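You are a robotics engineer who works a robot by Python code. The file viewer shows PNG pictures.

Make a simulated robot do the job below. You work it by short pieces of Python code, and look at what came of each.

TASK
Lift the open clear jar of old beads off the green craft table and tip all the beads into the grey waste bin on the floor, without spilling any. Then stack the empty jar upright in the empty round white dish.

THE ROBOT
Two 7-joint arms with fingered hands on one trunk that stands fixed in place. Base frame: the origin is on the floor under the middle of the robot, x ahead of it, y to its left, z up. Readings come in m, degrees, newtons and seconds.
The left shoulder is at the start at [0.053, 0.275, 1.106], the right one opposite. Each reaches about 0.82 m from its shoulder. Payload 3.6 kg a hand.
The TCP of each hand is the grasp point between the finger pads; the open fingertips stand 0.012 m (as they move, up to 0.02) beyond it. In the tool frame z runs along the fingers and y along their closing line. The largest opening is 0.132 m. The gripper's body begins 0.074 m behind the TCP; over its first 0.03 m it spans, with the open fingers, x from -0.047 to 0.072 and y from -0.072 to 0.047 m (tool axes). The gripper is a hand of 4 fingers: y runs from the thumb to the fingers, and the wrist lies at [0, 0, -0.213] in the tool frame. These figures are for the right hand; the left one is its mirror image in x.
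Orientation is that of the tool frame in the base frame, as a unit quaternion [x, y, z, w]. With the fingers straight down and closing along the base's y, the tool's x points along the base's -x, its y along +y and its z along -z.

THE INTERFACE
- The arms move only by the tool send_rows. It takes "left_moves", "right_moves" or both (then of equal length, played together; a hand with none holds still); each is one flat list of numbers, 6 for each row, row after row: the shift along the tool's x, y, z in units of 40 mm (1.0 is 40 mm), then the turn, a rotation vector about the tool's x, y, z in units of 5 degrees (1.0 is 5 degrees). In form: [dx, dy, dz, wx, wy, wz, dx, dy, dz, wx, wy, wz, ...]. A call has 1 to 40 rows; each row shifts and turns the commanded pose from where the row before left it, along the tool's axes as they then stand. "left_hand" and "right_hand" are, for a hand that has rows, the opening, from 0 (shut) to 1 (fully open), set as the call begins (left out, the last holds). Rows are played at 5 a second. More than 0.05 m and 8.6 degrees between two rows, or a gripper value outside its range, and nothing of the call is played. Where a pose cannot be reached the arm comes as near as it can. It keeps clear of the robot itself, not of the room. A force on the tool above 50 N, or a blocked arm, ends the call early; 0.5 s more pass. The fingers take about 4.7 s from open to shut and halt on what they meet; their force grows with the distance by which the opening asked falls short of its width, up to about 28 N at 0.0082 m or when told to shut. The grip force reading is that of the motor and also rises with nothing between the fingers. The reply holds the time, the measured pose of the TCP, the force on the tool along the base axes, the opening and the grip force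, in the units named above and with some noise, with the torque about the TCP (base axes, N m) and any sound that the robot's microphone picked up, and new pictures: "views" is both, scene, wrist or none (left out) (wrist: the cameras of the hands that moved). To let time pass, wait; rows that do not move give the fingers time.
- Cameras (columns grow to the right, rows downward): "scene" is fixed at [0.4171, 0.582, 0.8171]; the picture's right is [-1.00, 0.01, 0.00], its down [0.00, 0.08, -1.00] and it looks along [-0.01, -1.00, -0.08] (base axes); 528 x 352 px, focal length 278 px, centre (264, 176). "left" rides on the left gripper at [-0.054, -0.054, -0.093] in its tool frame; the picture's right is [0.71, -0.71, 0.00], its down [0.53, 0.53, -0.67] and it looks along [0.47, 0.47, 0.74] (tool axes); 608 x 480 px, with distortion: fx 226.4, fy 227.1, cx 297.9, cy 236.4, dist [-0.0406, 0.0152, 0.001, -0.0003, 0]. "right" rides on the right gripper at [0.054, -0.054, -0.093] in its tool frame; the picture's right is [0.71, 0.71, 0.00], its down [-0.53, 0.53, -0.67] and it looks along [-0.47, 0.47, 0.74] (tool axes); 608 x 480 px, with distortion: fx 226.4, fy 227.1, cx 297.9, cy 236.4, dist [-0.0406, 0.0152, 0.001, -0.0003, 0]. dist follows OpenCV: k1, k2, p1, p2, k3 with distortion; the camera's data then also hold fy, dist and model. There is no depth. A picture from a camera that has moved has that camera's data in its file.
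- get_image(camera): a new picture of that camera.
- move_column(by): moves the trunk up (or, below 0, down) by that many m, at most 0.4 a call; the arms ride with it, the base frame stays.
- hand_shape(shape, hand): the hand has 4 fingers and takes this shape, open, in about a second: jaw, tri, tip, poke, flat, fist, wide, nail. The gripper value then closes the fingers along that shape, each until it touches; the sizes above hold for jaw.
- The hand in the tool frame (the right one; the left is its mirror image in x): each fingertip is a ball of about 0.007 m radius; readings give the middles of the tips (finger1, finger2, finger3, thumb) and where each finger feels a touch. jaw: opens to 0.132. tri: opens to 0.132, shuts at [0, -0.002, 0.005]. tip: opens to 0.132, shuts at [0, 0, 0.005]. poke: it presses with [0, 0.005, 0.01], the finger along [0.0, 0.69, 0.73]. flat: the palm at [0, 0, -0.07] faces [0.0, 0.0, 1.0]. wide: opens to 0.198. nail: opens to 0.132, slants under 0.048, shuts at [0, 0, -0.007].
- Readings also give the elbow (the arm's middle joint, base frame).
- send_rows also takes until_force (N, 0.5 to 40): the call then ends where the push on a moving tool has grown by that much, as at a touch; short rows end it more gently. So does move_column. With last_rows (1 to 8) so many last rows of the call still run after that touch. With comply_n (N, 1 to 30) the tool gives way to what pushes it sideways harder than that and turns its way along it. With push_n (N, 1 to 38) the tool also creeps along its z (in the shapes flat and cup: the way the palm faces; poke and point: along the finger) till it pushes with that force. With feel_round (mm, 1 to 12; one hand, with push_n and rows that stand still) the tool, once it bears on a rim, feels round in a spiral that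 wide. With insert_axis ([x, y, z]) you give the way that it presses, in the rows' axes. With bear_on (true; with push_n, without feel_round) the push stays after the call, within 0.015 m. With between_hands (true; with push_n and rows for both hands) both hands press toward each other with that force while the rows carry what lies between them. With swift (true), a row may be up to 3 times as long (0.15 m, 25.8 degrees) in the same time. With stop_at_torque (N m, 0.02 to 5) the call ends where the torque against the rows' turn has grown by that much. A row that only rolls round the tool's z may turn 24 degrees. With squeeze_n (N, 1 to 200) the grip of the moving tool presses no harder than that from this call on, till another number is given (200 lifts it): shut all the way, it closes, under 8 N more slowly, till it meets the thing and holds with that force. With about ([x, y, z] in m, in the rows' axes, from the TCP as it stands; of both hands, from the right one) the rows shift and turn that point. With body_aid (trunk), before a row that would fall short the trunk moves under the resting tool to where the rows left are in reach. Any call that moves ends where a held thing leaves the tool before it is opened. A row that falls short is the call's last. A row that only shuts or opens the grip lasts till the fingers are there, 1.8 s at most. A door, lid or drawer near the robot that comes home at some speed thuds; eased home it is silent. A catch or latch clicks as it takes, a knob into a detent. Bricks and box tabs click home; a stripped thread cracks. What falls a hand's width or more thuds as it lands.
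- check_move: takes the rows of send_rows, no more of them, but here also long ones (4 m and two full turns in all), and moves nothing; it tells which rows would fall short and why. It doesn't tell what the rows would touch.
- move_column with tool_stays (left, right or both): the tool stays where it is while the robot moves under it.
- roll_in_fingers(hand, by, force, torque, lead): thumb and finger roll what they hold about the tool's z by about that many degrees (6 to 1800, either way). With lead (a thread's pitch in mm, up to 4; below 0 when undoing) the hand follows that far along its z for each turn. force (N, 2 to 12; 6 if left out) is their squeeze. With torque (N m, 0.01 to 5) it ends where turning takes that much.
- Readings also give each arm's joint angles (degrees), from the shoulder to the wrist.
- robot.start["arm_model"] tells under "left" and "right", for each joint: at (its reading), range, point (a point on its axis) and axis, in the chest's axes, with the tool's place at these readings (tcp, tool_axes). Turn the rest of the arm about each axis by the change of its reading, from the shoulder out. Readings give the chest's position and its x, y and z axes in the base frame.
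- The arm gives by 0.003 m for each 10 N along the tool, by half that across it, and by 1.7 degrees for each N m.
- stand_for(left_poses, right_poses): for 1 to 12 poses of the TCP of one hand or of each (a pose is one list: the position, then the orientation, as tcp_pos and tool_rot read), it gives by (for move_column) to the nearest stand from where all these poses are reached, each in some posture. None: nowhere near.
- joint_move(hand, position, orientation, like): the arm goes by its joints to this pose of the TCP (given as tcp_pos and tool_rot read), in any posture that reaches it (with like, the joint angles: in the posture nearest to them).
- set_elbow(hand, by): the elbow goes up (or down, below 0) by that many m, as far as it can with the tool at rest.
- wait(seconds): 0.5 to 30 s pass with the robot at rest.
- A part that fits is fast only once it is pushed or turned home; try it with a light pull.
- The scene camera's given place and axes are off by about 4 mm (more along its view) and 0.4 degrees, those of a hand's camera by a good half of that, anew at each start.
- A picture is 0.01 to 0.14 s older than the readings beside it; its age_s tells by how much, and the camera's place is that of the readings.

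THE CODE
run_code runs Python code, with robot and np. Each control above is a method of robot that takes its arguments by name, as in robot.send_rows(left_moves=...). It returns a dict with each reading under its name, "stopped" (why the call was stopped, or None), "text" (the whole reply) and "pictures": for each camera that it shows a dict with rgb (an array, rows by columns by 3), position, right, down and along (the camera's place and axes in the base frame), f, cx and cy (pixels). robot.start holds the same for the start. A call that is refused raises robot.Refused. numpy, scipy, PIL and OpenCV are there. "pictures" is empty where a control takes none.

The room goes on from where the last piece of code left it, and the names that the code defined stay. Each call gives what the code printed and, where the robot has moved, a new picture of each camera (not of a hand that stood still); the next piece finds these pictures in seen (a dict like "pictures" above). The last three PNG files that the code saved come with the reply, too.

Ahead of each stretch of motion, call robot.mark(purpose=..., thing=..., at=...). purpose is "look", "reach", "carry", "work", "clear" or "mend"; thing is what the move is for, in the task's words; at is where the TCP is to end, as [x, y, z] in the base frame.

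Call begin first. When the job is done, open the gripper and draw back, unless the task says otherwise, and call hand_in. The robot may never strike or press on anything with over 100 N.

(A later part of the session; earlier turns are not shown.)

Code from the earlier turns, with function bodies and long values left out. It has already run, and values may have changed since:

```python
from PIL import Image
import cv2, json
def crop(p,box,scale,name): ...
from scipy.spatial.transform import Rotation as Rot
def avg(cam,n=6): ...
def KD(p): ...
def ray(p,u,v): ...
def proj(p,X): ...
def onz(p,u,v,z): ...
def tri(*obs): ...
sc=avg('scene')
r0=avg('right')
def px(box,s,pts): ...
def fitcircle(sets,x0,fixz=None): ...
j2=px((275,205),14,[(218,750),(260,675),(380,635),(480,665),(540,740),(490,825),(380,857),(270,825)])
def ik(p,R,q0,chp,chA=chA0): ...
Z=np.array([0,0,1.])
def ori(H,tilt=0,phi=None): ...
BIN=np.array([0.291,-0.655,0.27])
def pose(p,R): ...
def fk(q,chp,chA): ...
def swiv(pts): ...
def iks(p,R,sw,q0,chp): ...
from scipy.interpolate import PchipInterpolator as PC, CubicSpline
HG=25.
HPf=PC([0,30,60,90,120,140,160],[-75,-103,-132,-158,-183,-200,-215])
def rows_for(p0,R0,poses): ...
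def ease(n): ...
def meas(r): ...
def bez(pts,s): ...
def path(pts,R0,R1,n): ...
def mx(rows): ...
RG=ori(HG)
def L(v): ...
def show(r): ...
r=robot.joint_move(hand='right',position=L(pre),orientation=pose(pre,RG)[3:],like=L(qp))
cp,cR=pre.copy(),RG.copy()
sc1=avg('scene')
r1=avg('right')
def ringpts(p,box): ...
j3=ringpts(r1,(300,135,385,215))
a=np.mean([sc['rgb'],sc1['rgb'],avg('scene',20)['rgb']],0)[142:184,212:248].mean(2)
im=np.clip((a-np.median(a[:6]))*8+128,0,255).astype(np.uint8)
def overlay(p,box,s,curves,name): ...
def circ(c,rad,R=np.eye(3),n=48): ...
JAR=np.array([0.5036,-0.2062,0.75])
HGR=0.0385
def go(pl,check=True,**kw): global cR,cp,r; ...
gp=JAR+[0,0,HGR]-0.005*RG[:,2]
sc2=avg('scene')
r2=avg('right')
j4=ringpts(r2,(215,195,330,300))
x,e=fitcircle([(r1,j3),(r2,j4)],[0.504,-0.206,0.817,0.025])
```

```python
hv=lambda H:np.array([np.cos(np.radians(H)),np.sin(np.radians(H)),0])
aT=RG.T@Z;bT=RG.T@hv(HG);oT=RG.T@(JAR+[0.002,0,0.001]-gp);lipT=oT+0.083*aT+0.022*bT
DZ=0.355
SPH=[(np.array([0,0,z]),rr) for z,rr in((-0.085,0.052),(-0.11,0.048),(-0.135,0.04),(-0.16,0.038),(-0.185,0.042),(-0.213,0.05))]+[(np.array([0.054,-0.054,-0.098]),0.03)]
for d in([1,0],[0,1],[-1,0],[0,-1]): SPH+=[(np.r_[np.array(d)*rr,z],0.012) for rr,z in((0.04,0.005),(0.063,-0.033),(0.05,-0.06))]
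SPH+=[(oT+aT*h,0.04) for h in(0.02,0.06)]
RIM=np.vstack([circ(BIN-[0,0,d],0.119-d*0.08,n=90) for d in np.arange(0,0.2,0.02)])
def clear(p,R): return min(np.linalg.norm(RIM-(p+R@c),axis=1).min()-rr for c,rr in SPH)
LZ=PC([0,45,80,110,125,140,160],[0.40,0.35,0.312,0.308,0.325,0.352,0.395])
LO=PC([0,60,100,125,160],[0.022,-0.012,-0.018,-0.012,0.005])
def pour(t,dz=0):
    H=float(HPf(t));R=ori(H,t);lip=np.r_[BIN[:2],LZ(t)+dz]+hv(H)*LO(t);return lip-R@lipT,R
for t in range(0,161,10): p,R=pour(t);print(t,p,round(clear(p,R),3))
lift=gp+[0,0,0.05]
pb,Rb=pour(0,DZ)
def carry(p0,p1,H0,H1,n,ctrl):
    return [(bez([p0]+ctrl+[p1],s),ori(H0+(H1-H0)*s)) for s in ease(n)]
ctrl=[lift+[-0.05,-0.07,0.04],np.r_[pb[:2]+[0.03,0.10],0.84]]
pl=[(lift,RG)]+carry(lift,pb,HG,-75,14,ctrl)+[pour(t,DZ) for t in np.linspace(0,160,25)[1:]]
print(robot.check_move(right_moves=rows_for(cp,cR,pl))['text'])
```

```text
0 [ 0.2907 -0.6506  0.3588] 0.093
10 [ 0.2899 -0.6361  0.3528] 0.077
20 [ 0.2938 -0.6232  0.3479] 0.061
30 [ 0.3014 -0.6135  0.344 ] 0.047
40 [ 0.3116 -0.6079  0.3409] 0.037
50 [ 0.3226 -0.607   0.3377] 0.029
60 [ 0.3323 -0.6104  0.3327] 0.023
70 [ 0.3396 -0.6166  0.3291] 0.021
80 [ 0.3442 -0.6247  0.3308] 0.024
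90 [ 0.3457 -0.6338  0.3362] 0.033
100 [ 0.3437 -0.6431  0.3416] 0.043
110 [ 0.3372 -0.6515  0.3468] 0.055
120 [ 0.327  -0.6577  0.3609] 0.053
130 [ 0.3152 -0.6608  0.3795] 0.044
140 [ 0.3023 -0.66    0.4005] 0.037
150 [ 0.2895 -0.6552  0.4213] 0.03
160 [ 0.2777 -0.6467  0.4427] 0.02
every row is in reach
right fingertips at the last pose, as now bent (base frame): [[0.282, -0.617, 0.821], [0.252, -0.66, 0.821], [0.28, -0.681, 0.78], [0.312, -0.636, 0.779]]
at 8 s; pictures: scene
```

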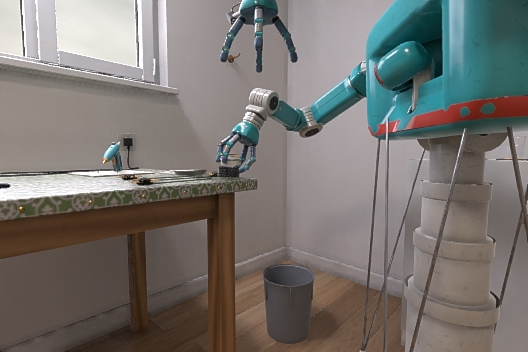

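```python
LZ=PC([0,45,80,110,125,140,160],[0.41,0.362,0.322,0.308,0.325,0.354,0.402])
pb,Rb=pour(0,DZ)
robot.mark(purpose='carry',thing='open clear jar of old beads',at=L(pour(0)[0]))
go(path([cp,lift],cR,RG,6))
sc4=avg('scene');r4=avg('right')
crop(sc4,(190,100,280,190),10,'a.png')
crop(r4,(150,100,450,340),4,'b.png')
```

```text
(np.float64(0.012037037037037068), np.float64(0.0)) every row is in reach
right fingertips at the last pose, as now bent (base frame): [[0.494, -0.24, 0.825], [0.472, -0.192, 0.825], [0.514, -0.171, 0.852], [0.538, -0.221, 0.852]]
t: 9.9
right_tcp_pos: [0.5022, -0.2081, 0.8421]
right_tool_rot: [-0.555, 0.791, -0.044, 0.254]
right_force: [0.7, -0.2, -1.6]
right_moment: [0.04, 0.0, -0.03]
right_gripper_width: 0.0645
right_gripper_force: 13.5
right_shape: jaw
right_fingertips: [[0.0381, 0.0005, 0.0047], [0.0001, 0.0369, 0.0057], [-0.0385, -0.0003, 0.0043], [-0.0006, -0.0388, 0.0047]]
right_touch: [[0.0338, -0.0002, 0.0064], [0.0017, 0.033, 0.0064], [-0.035, -0.0005, 0.0032], [-0.0015, -0.0362, 0.0042]]
right_joint angles: [46.0, 52.4, -40.1, 117.1, -127.1, 80.3, 80.9]
right_elbow: [0.2465, -0.4892, 0.9642]
right joints allow a turn about the tool's z of: [130.0, -320.0]
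trunk travel left (down, up): [-0.361, 0.315]
chest position: [0.0135, -0.0004, 1.0845]
err [ 0.0009 -0.0008 -0.0007] [-0.0003  0.1383  0.126 ]
at 10 s; pictures: scene, right, a.png, b.png
```

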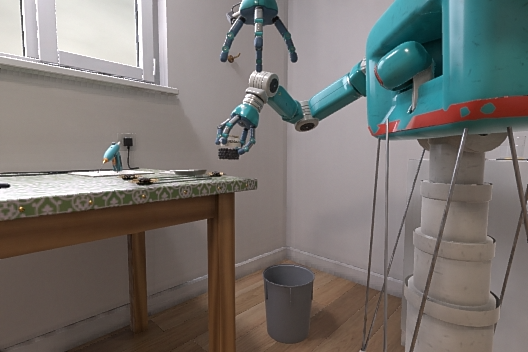

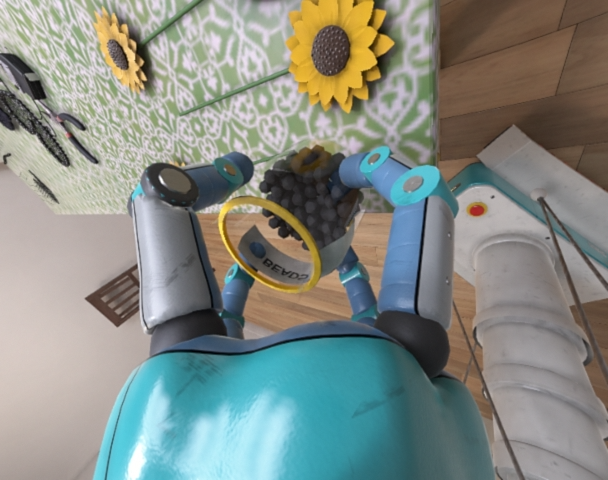

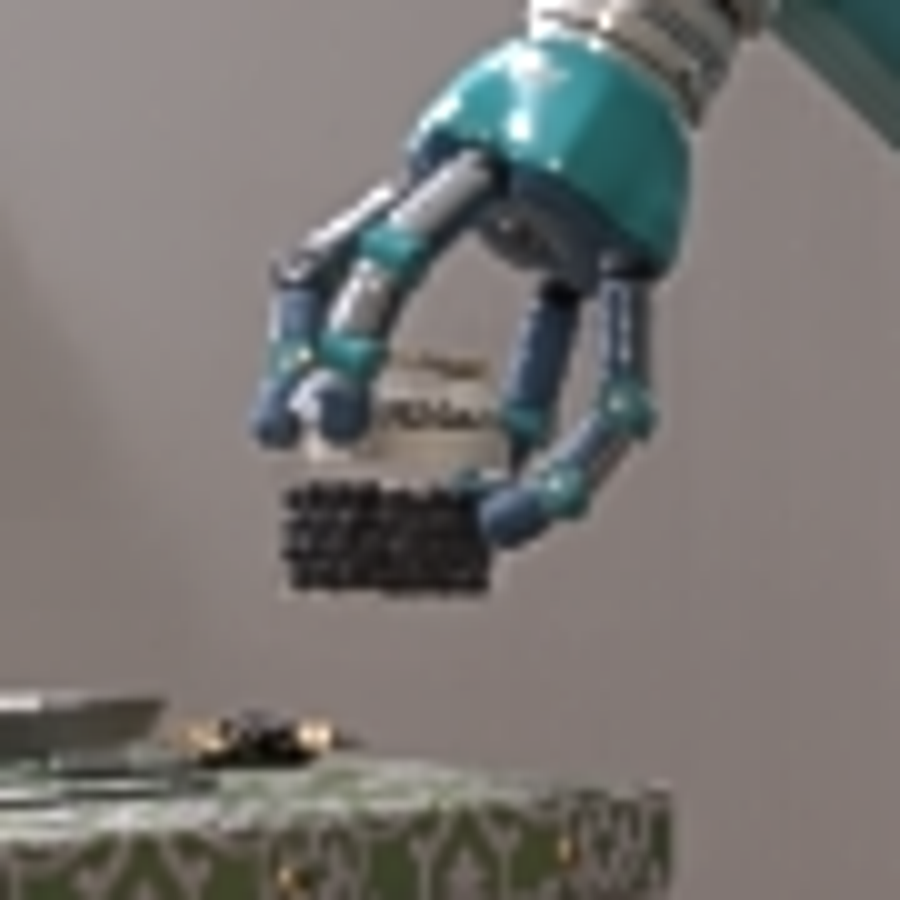

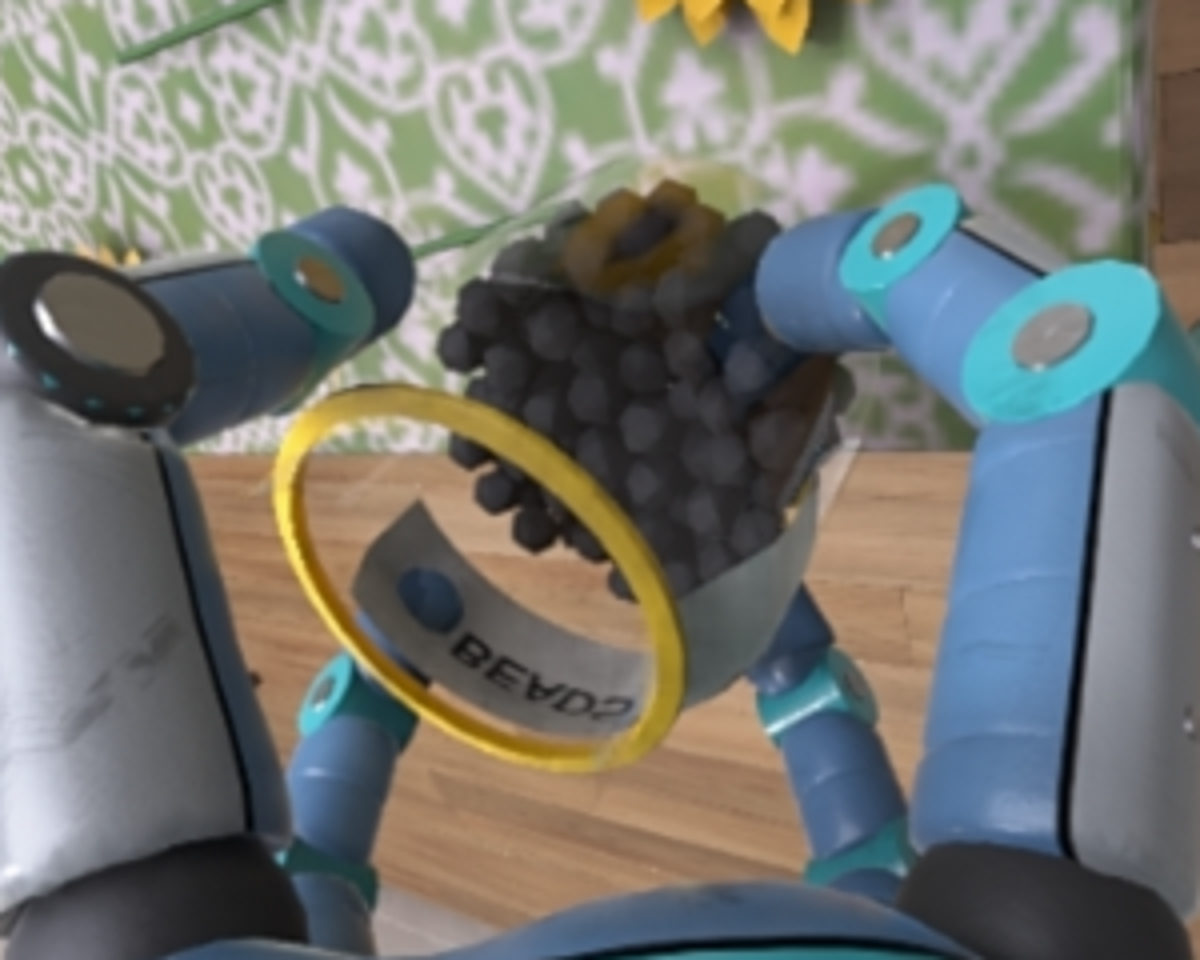

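```python
for uv in((60,213),(130,213),(200,213),(380,212),(438,100)): print('edge',onz(r4,*uv,0.75))
print('chair',onz(r4,115,295,0.8),onz(r4,115,295,0.4))
robot.mark(purpose='carry',thing='open clear jar of old beads',at=L(pour(0)[0]))
go(carry(cp,pb,HG,-75,22,ctrl))
r5=avg('right')
overlay(r5,(0,0,608,480),2,[circ(BIN,0.119)],'a.png')
```

```text
edge [1.4772 0.8317 0.75  ]
edge [0.8625 0.2192 0.75  ]
edge [0.6531 0.0106 0.75  ]
edge [ 0.4592 -0.1851  0.75  ]
edge [ 0.4831 -0.2691  0.75  ]
chair [1.3044 1.5306 0.8   ] [3.9735 7.5278 0.4   ]
(np.float64(0.04154048007070623), np.float64(6.799398948159286)) every row is in reach
right fingertips at the last pose, as now bent (base frame): [[0.259, -0.638, 0.706], [0.311, -0.624, 0.706], [0.324, -0.669, 0.733], [0.27, -0.684, 0.733]]
t: 14.8
right_tcp_pos: [0.2907, -0.6518, 0.7234]
right_tool_rot: [0.249, 0.934, -0.223, 0.128]
right_force: [-1.5, 0.2, -1.7]
right_moment: [-0.02, 0.03, -0.04]
right_gripper_width: 0.0646
right_gripper_force: 14.0
right_shape: jaw
right_fingertips: [[0.0381, 0.0005, 0.0047], [0.0001, 0.0369, 0.0057], [-0.0385, -0.0003, 0.0043], [-0.0006, -0.0388, 0.0047]]
right_touch: [[0.0337, -0.001, 0.0062], [0.0009, 0.0338, 0.0057], [-0.0353, 0.0007, 0.0041], [-0.0003, -0.0362, 0.003]]
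right_joint angles: [-19.8, 78.3, -3.2, 108.9, -139.9, 71.9, 144.8]
right_elbow: [-0.0016, -0.5874, 1.0216]
right joints allow a turn about the tool's z of: [60.0, -340.0]
trunk travel left (down, up): [-0.361, 0.315]
chest position: [0.0131, -0.0012, 1.082]
err [-0.     -0.0012 -0.0004] [0.1732 0.1582 0.1159]
at 15 s; pictures: scene, right, a.png
```

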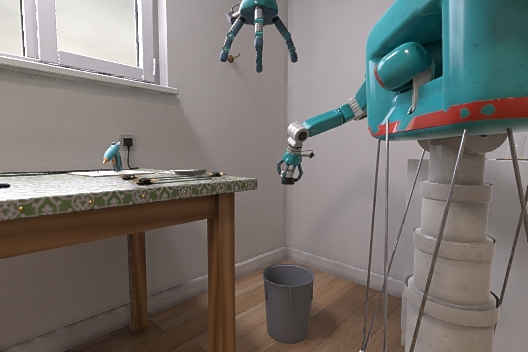

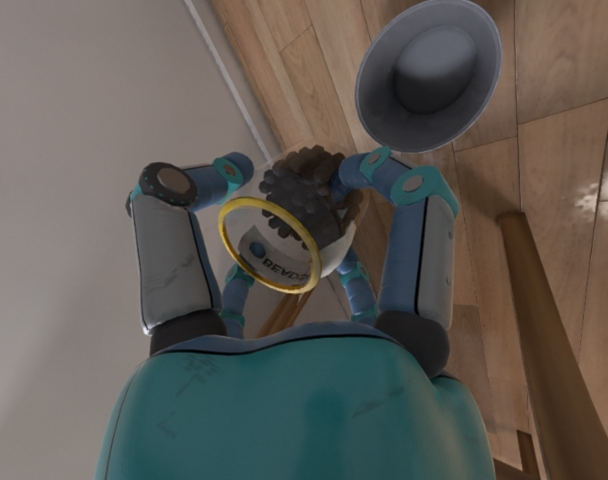

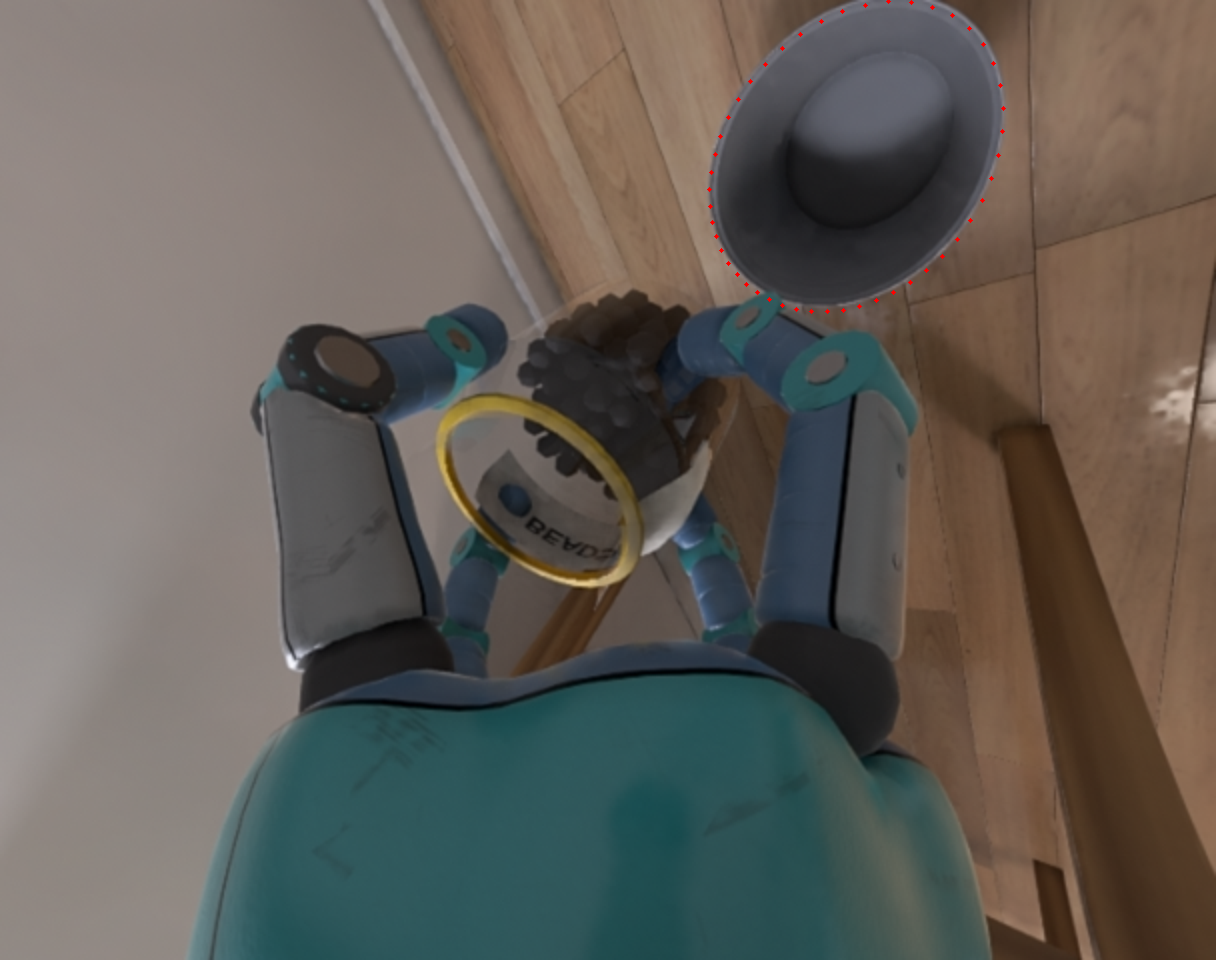

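```python
robot.mark(purpose='carry',thing='open clear jar of old beads',at=L(pour(0)[0]))
r=robot.move_column(by=-DZ);print(r['text'])
print(meas(r)[0]-(cp-[0,0,DZ]))
cp=cp-[0,0,DZ]
r6=avg('right')
overlay(r6,(0,0,608,480),2,[circ(BIN,0.119)],'a.png')
print(robot.check_move(right_moves=rows_for(cp,cR,[pour(t) for t in np.linspace(0,160,41)[1:]]))['text'])
```

```text
t: 19.7
left_tcp_pos: [0.4167, -0.0125, 0.6675]
left_tool_rot: [0.0, 1.0, 0.0, -0.001]
left_force: [0.6, -0.4, 0.3]
left_moment: [0.01, 0.0, 0.01]
left_gripper_width: 0.1318
left_gripper_force: 0.1
left_shape: jaw
left_fingertips: [[-0.0726, 0.0003, 0.0048], [0.0005, 0.0729, 0.0058], [0.0724, -0.0003, 0.0052], [0.0002, -0.0729, 0.0048]]
left_joint angles: [123.1, 29.1, -55.8, 102.4, -77.9, 107.8, 13.4]
left_elbow: [0.4538, 0.2603, 0.7885]
right_tcp_pos: [0.2899, -0.6512, 0.3693]
right_tool_rot: [0.248, 0.934, -0.224, 0.128]
right_force: [-0.1, 1.9, -1.3]
right_moment: [-0.01, -0.01, -0.05]
right_gripper_width: 0.0647
right_gripper_force: 13.6
right_shape: jaw
right_fingertips: [[0.0381, 0.0005, 0.0047], [0.0001, 0.0369, 0.0057], [-0.0385, -0.0003, 0.0043], [-0.0006, -0.0388, 0.0047]]
right_touch: [[0.034, 0.0006, 0.0058], [0.0011, 0.0335, 0.0062], [-0.0353, -0.0001, 0.0042], [-0.0003, -0.036, 0.0027]]
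right_joint angles: [-18.4, 50.5, 30.9, 120.0, -149.8, 80.1, 124.7]
right_elbow: [-0.0237, -0.5319, 0.59]
trunk travel left (down, up): [-0.006, 0.67]
chest position: [0.0975, -0.0016, 0.7285]
chest axes: [[0.8861, 0.0001, -0.4636], [0.0, 1.0, 0.0002], [0.4636, -0.0002, 0.8861]]
[-0.0008 -0.0006  0.0005]
every row is in reach
right fingertips at the last pose, as now bent (base frame): [[0.282, -0.617, 0.473], [0.252, -0.661, 0.473], [0.28, -0.682, 0.431], [0.312, -0.636, 0.431]]
at 20 s; pictures: scene, right, left, a.png
```

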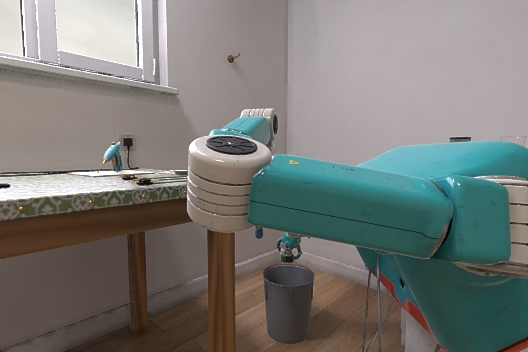

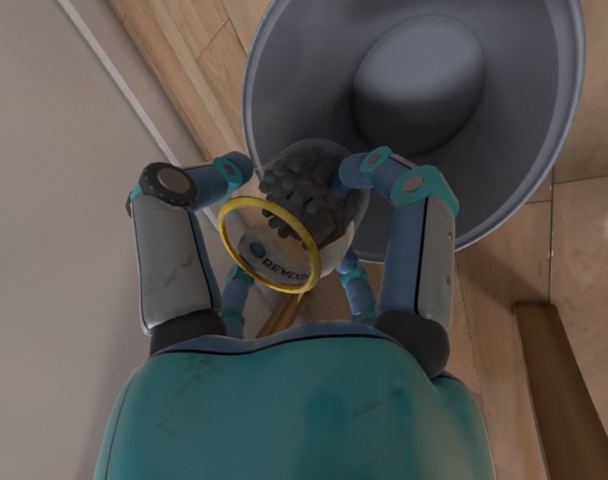

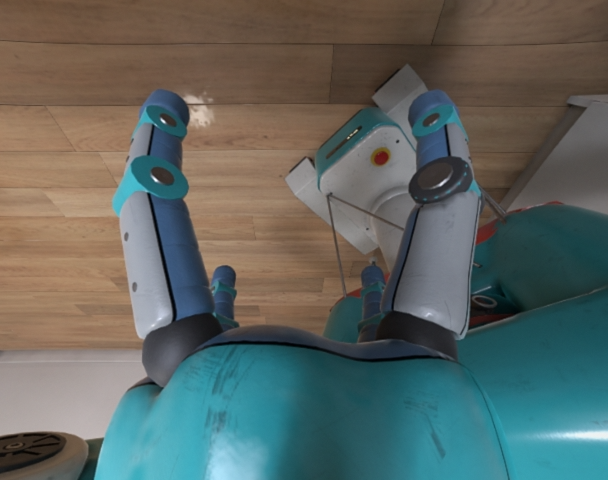

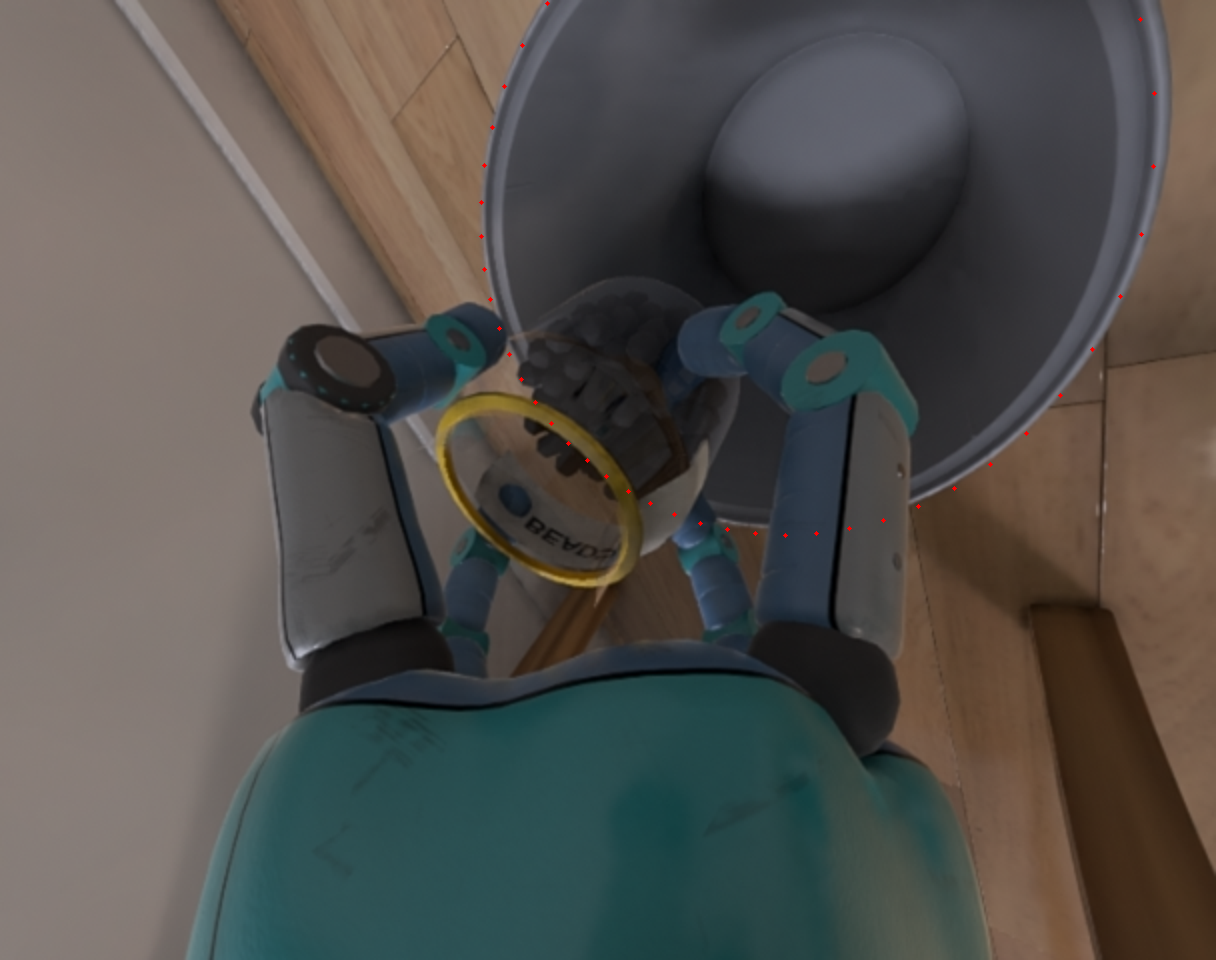

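```python
def trap(n,a=4,b=4):
    v=np.minimum(1,np.minimum((np.arange(n)+1)/(a+1),(n-np.arange(n))/(b+1)));return np.cumsum(v)/v.sum()
robot.mark(purpose='work',thing='beads into the grey waste bin',at=L(pour(150)[0]))
go([pour(70*s) for s in trap(20,3,5)])
def look():
    global s_,w_
    s_=avg('scene');w_=avg('right')
    crop(s_,(240,215,370,352),7,'a.png')
    q=dict(w_);q['rgb']=255*(w_['rgb']/255)**0.7;crop(q,(0,0,480,360),2.6,'b.png')
look()
```

```text
(np.float64(0.006542595209018334), np.float64(6.139745654602175)) every row is in reach
right fingertips at the last pose, as now bent (base frame): [[0.341, -0.581, 0.355], [0.374, -0.622, 0.354], [0.343, -0.649, 0.32], [0.307, -0.606, 0.319]]
t: 24.8
right_tcp_pos: [0.3397, -0.6154, 0.3422]
right_tool_rot: [0.698, 0.629, 0.342, 0.018]
right_force: [0.5, -0.1, -1.4]
right_moment: [-0.03, -0.05, 0.0]
right_gripper_width: 0.0636
right_gripper_force: 13.6
right_shape: jaw
right_fingertips: [[0.0367, -0.0005, 0.0048], [0.0001, 0.0369, 0.0057], [-0.0385, -0.0003, 0.0043], [-0.0004, -0.0386, 0.0032]]
right_touch: [[0.0338, 0.0003, 0.007], [0.0012, 0.0334, 0.0062], [-0.0345, -0.0001, 0.0043], [-0.0009, -0.0351, 0.0033]]
right_joint angles: [4.8, 36.0, 54.8, 84.0, -101.0, 92.2, 144.1]
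right_elbow: [0.0451, -0.484, 0.4909]
right joints allow a turn about the tool's z of: [40.0, -310.0]
trunk travel left (down, up): [-0.006, 0.67]
chest position: [0.0976, -0.0016, 0.7284]
err [0.0001 0.0012 0.0005] [ 0.015  -0.0555 -0.047 ]
at 25 s; pictures: scene, right, a.png, b.png
```

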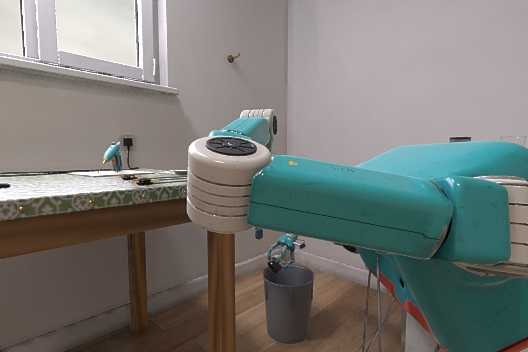

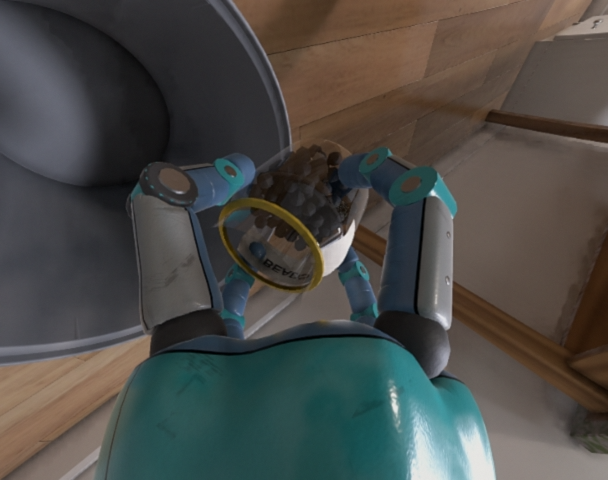

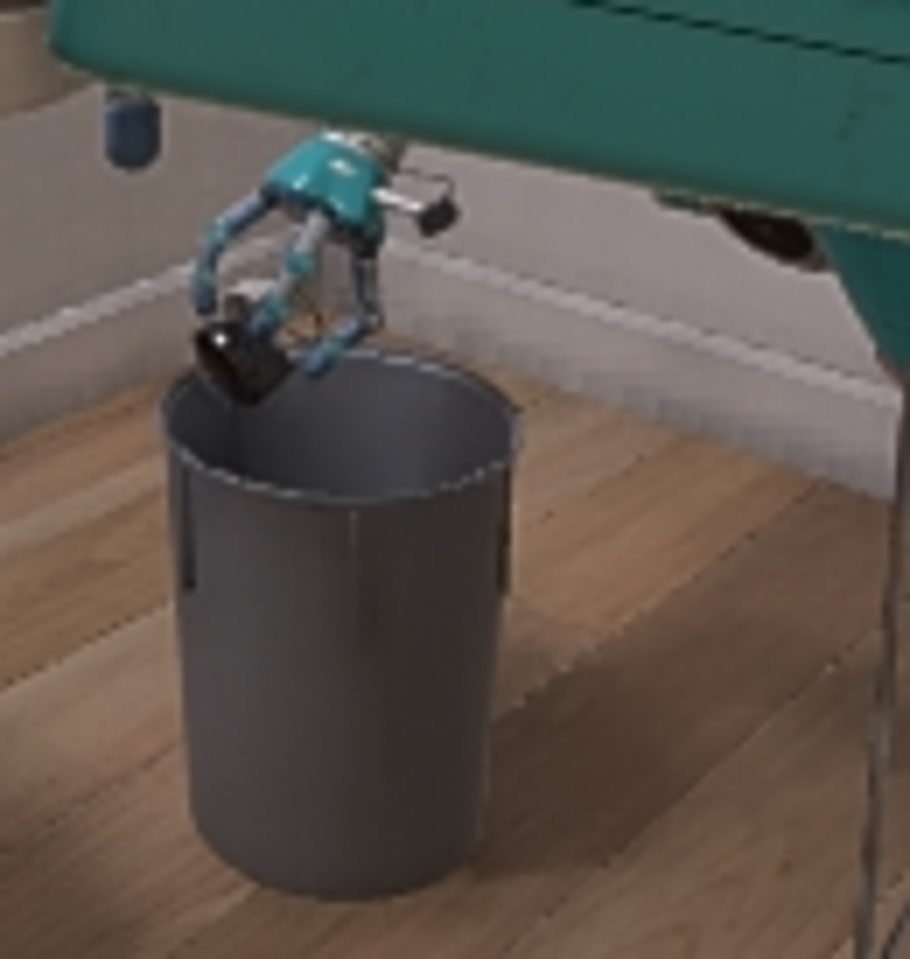

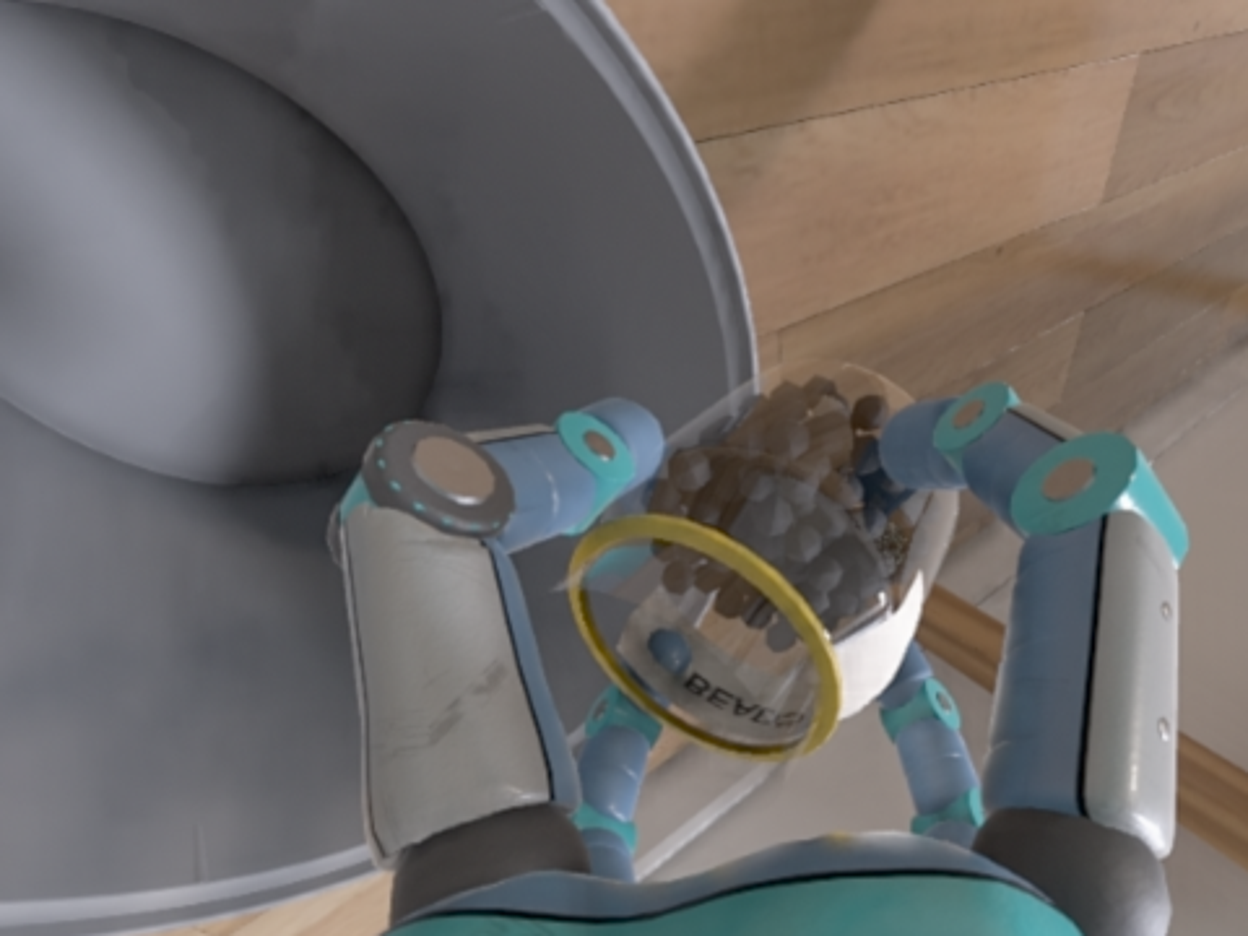

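```python
robot.mark(purpose='work',thing='beads into the grey waste bin',at=L(pour(150)[0]))
go([pour(70+52*s) for s in trap(32,2,3)])
look()
```

```text
(np.float64(0.0038831768759123764), np.float64(2.3303151792740326)) every row is in reach
right fingertips at the last pose, as now bent (base frame): [[0.331, -0.633, 0.391], [0.326, -0.685, 0.391], [0.328, -0.686, 0.337], [0.332, -0.631, 0.337]]
t: 31.6
right_tcp_pos: [0.3243, -0.6588, 0.3645]
right_tool_rot: [0.654, 0.238, 0.652, 0.301]
right_force: [0.8, -0.6, -1.2]
right_moment: [-0.01, 0.02, -0.02]
right_gripper_width: 0.0637
right_gripper_force: 13.8
right_shape: jaw
right_fingertips: [[0.0367, -0.0005, 0.0048], [0.0001, 0.0369, 0.0057], [-0.0385, -0.0003, 0.0043], [-0.0004, -0.0386, 0.0032]]
right_touch: [[0.0348, -0.0008, 0.007], [0.0014, 0.0333, 0.0057], [-0.0352, 0.0, 0.0042], [-0.0005, -0.0344, 0.0024]]
right_joint angles: [16.2, 10.0, 83.0, 76.5, -73.3, 75.1, 128.0]
right_elbow: [0.067, -0.3614, 0.4189]
right joints allow a turn about the tool's z of: [110.0, -300.0]
trunk travel left (down, up): [-0.006, 0.67]
chest position: [0.0976, -0.0016, 0.7281]
err [-0.0005 -0.0002 -0.0001] [ 0.2381  0.1848 -0.0794]
at 32 s; pictures: scene, right, a.png, b.png
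```

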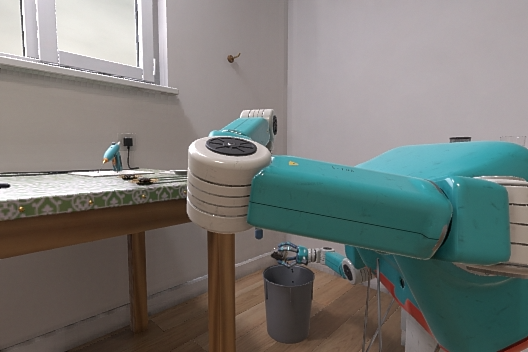

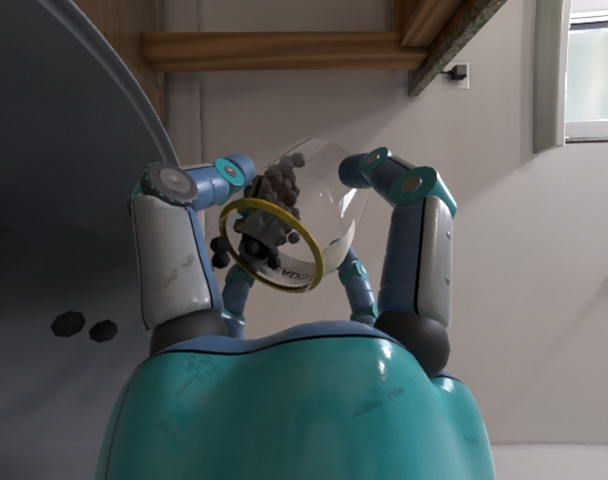

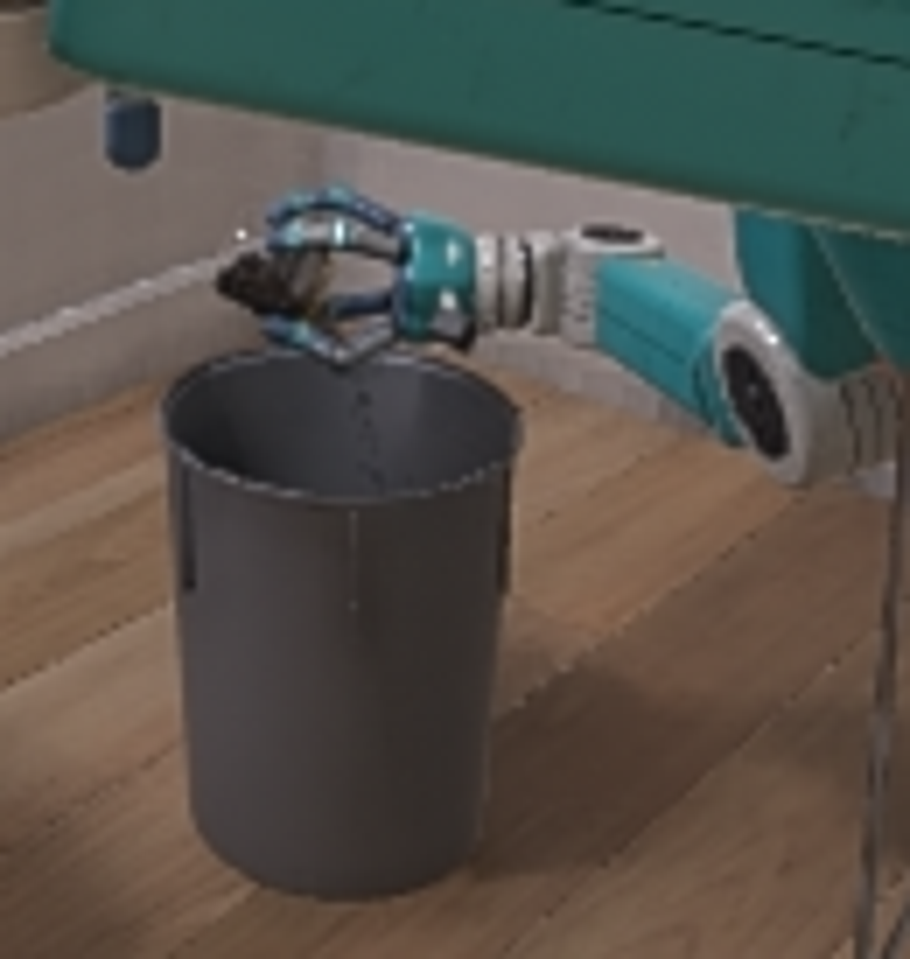

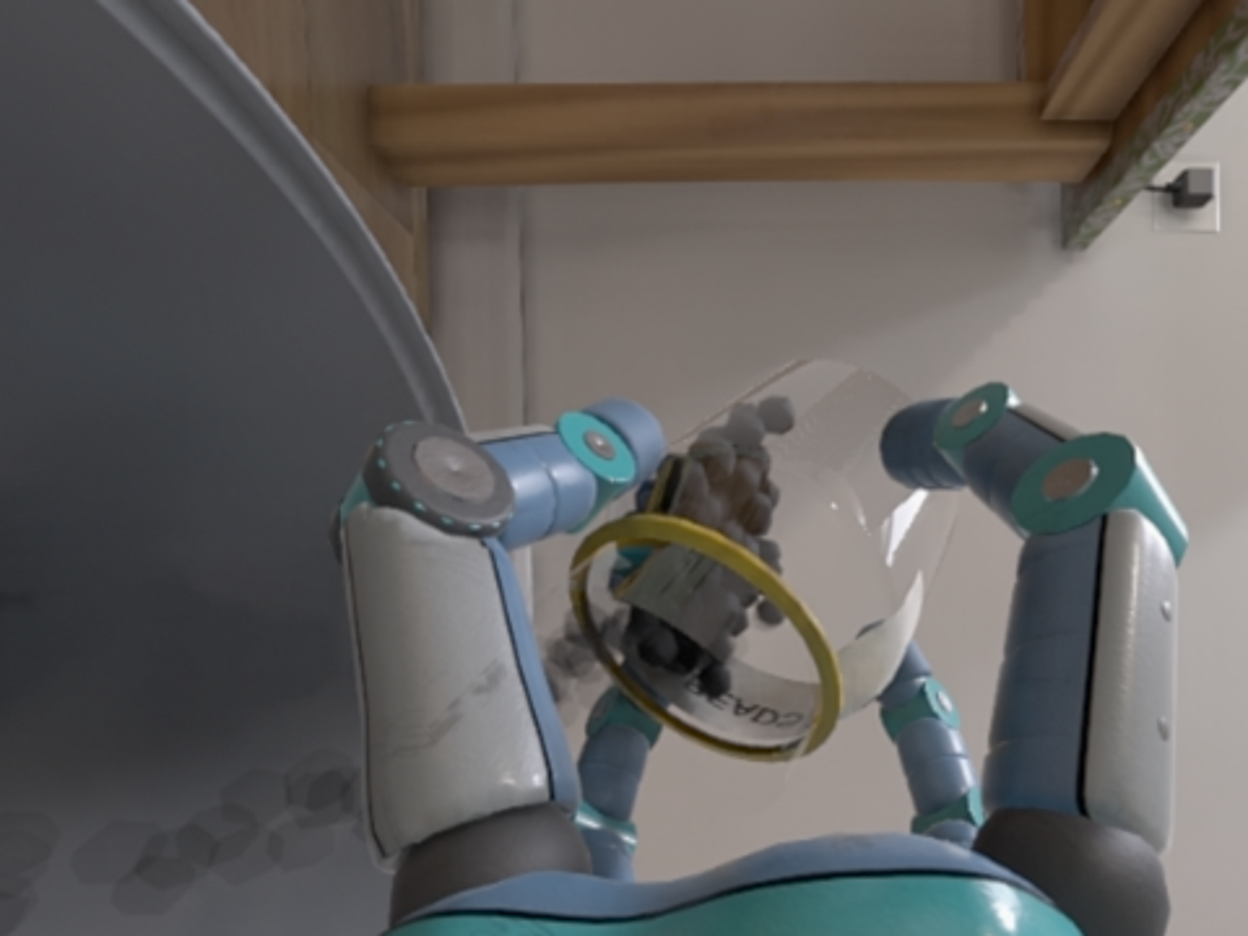

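```python
robot.mark(purpose='work',thing='beads into the grey waste bin',at=L(pour(142)[0]))
go([pour(122+20*s) for s in trap(20,6,3)])
look()
```

```text
(np.float64(0.003407508496426161), np.float64(1.7085446598749265)) every row is in reach
right fingertips at the last pose, as now bent (base frame): [[0.304, -0.633, 0.433], [0.285, -0.681, 0.432], [0.303, -0.69, 0.383], [0.323, -0.638, 0.382]]
t: 36.5
right_tcp_pos: [0.2988, -0.6597, 0.406]
right_tool_rot: [0.549, 0.113, 0.693, 0.454]
right_force: [-0.8, 0.3, -1.0]
right_moment: [0.0, -0.01, -0.01]
right_gripper_width: 0.0637
right_gripper_force: 13.6
right_shape: jaw
right_fingertips: [[0.0367, -0.0005, 0.0048], [0.0001, 0.0369, 0.0057], [-0.0385, -0.0003, 0.0043], [-0.0004, -0.0386, 0.0032]]
right_touch: [[0.0342, 0.0002, 0.0069], [0.001, 0.0333, 0.0056], [-0.0348, 0.0004, 0.0037], [-0.0018, -0.0353, 0.0033]]
right_joint angles: [25.2, 0.9, 94.4, 80.7, -59.6, 72.2, 116.1]
right_elbow: [0.1061, -0.309, 0.4098]
right joints allow a turn about the tool's z of: [130.0, -290.0]
trunk travel left (down, up): [-0.006, 0.67]
chest position: [0.0968, -0.0001, 0.73]
err [-0.0009 -0.0003 -0.001 ] [0.1797 0.1023 0.038 ]
at 37 s; pictures: scene, right, a.png, b.png
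```

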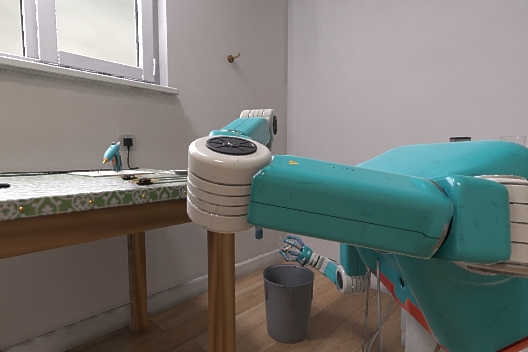

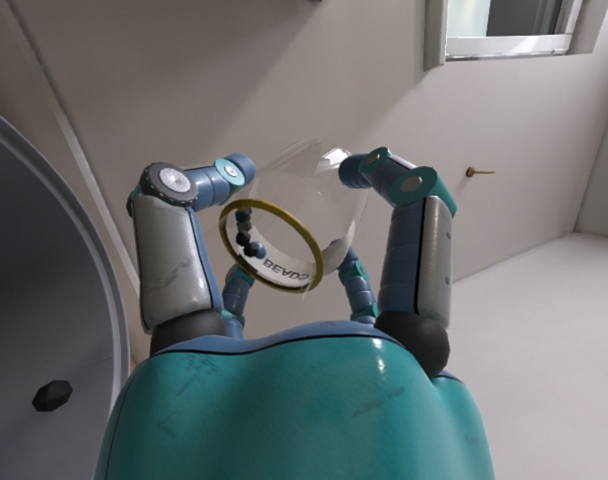

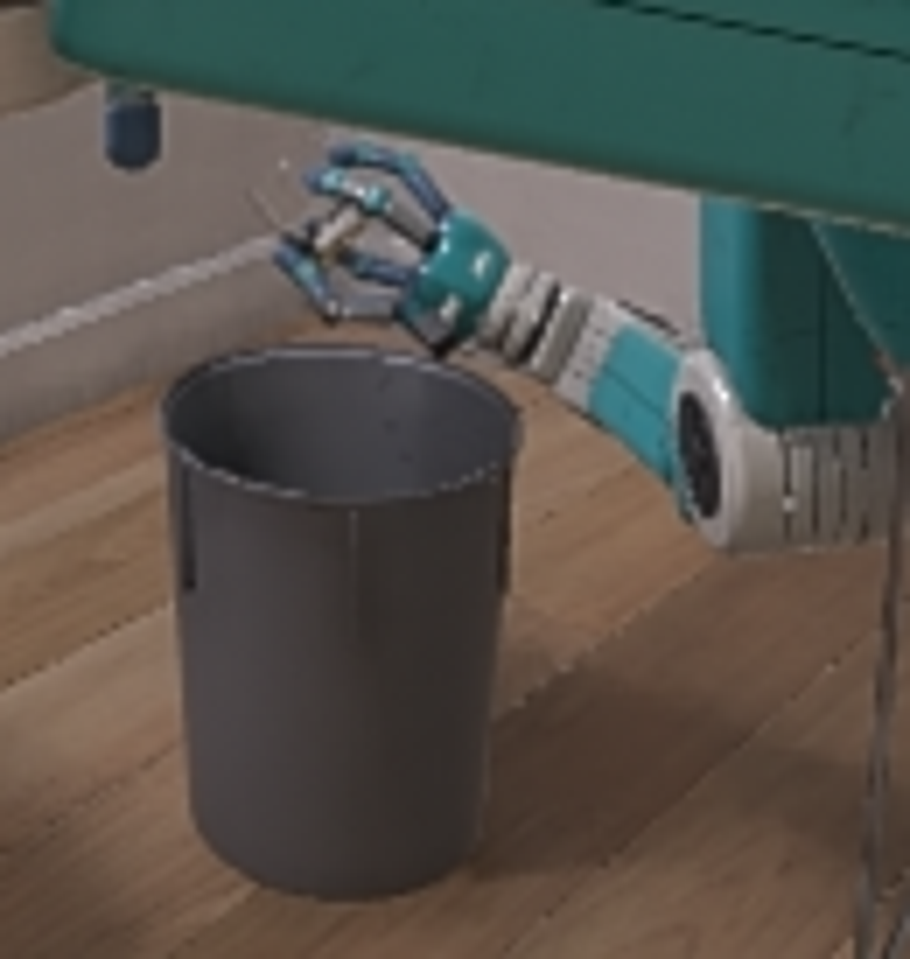

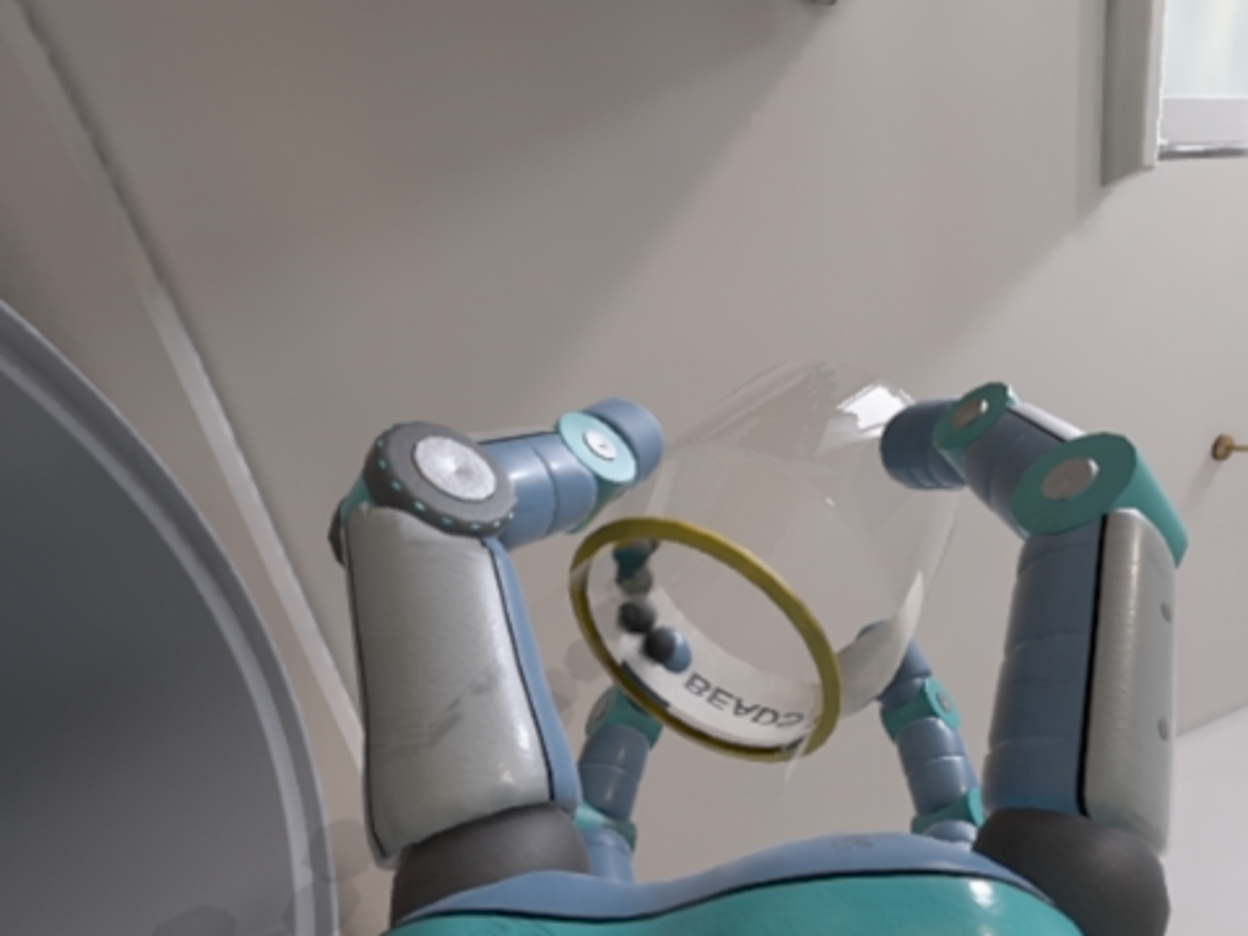

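```python
robot.mark(purpose='work',thing='beads into the grey waste bin',at=L(pour(152)[0]))
go([pour(142+10*s) for s in trap(10,3,3)]+[pour(152)]*4)
look()
```

```text
(np.float64(0.0039193669377124785), np.float64(1.807410712739022)) every row is in reach
right fingertips at the last pose, as now bent (base frame): [[0.291, -0.626, 0.455], [0.265, -0.672, 0.455], [0.289, -0.687, 0.409], [0.316, -0.638, 0.408]]
t: 39.7
right_tcp_pos: [0.2859, -0.6527, 0.4298]
right_tool_rot: [0.48, 0.068, 0.697, 0.528]
right_force: [-0.6, 0.0, -0.9]
right_mean force: [-0.16, -0.46, -0.44]
right_moment: [-0.01, -0.01, 0.02]
right_gripper_width: 0.0637
right_gripper_force: 14.0
right_shape: jaw
right_fingertips: [[0.0367, -0.0005, 0.0048], [0.0001, 0.0369, 0.0057], [-0.0385, -0.0003, 0.0043], [-0.0004, -0.0386, 0.0032]]
right_touch: [[0.0339, 0.0001, 0.007], [0.0018, 0.033, 0.0057], [-0.0351, 0.0, 0.0038], [-0.0014, -0.0357, 0.0034]]
right_joint angles: [30.9, -1.7, 100.2, 82.3, -52.7, 73.5, 109.1]
right_elbow: [0.1301, -0.2909, 0.4051]
right joints allow a turn about the tool's z of: [130.0, -290.0]
trunk travel left (down, up): [-0.006, 0.67]
chest position: [0.0987, -0.0013, 0.7285]
err [-0.0011  0.001  -0.0004] [-0.1495  0.0948  0.0417]
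at 40 s; pictures: scene, right, a.png, b.png
```

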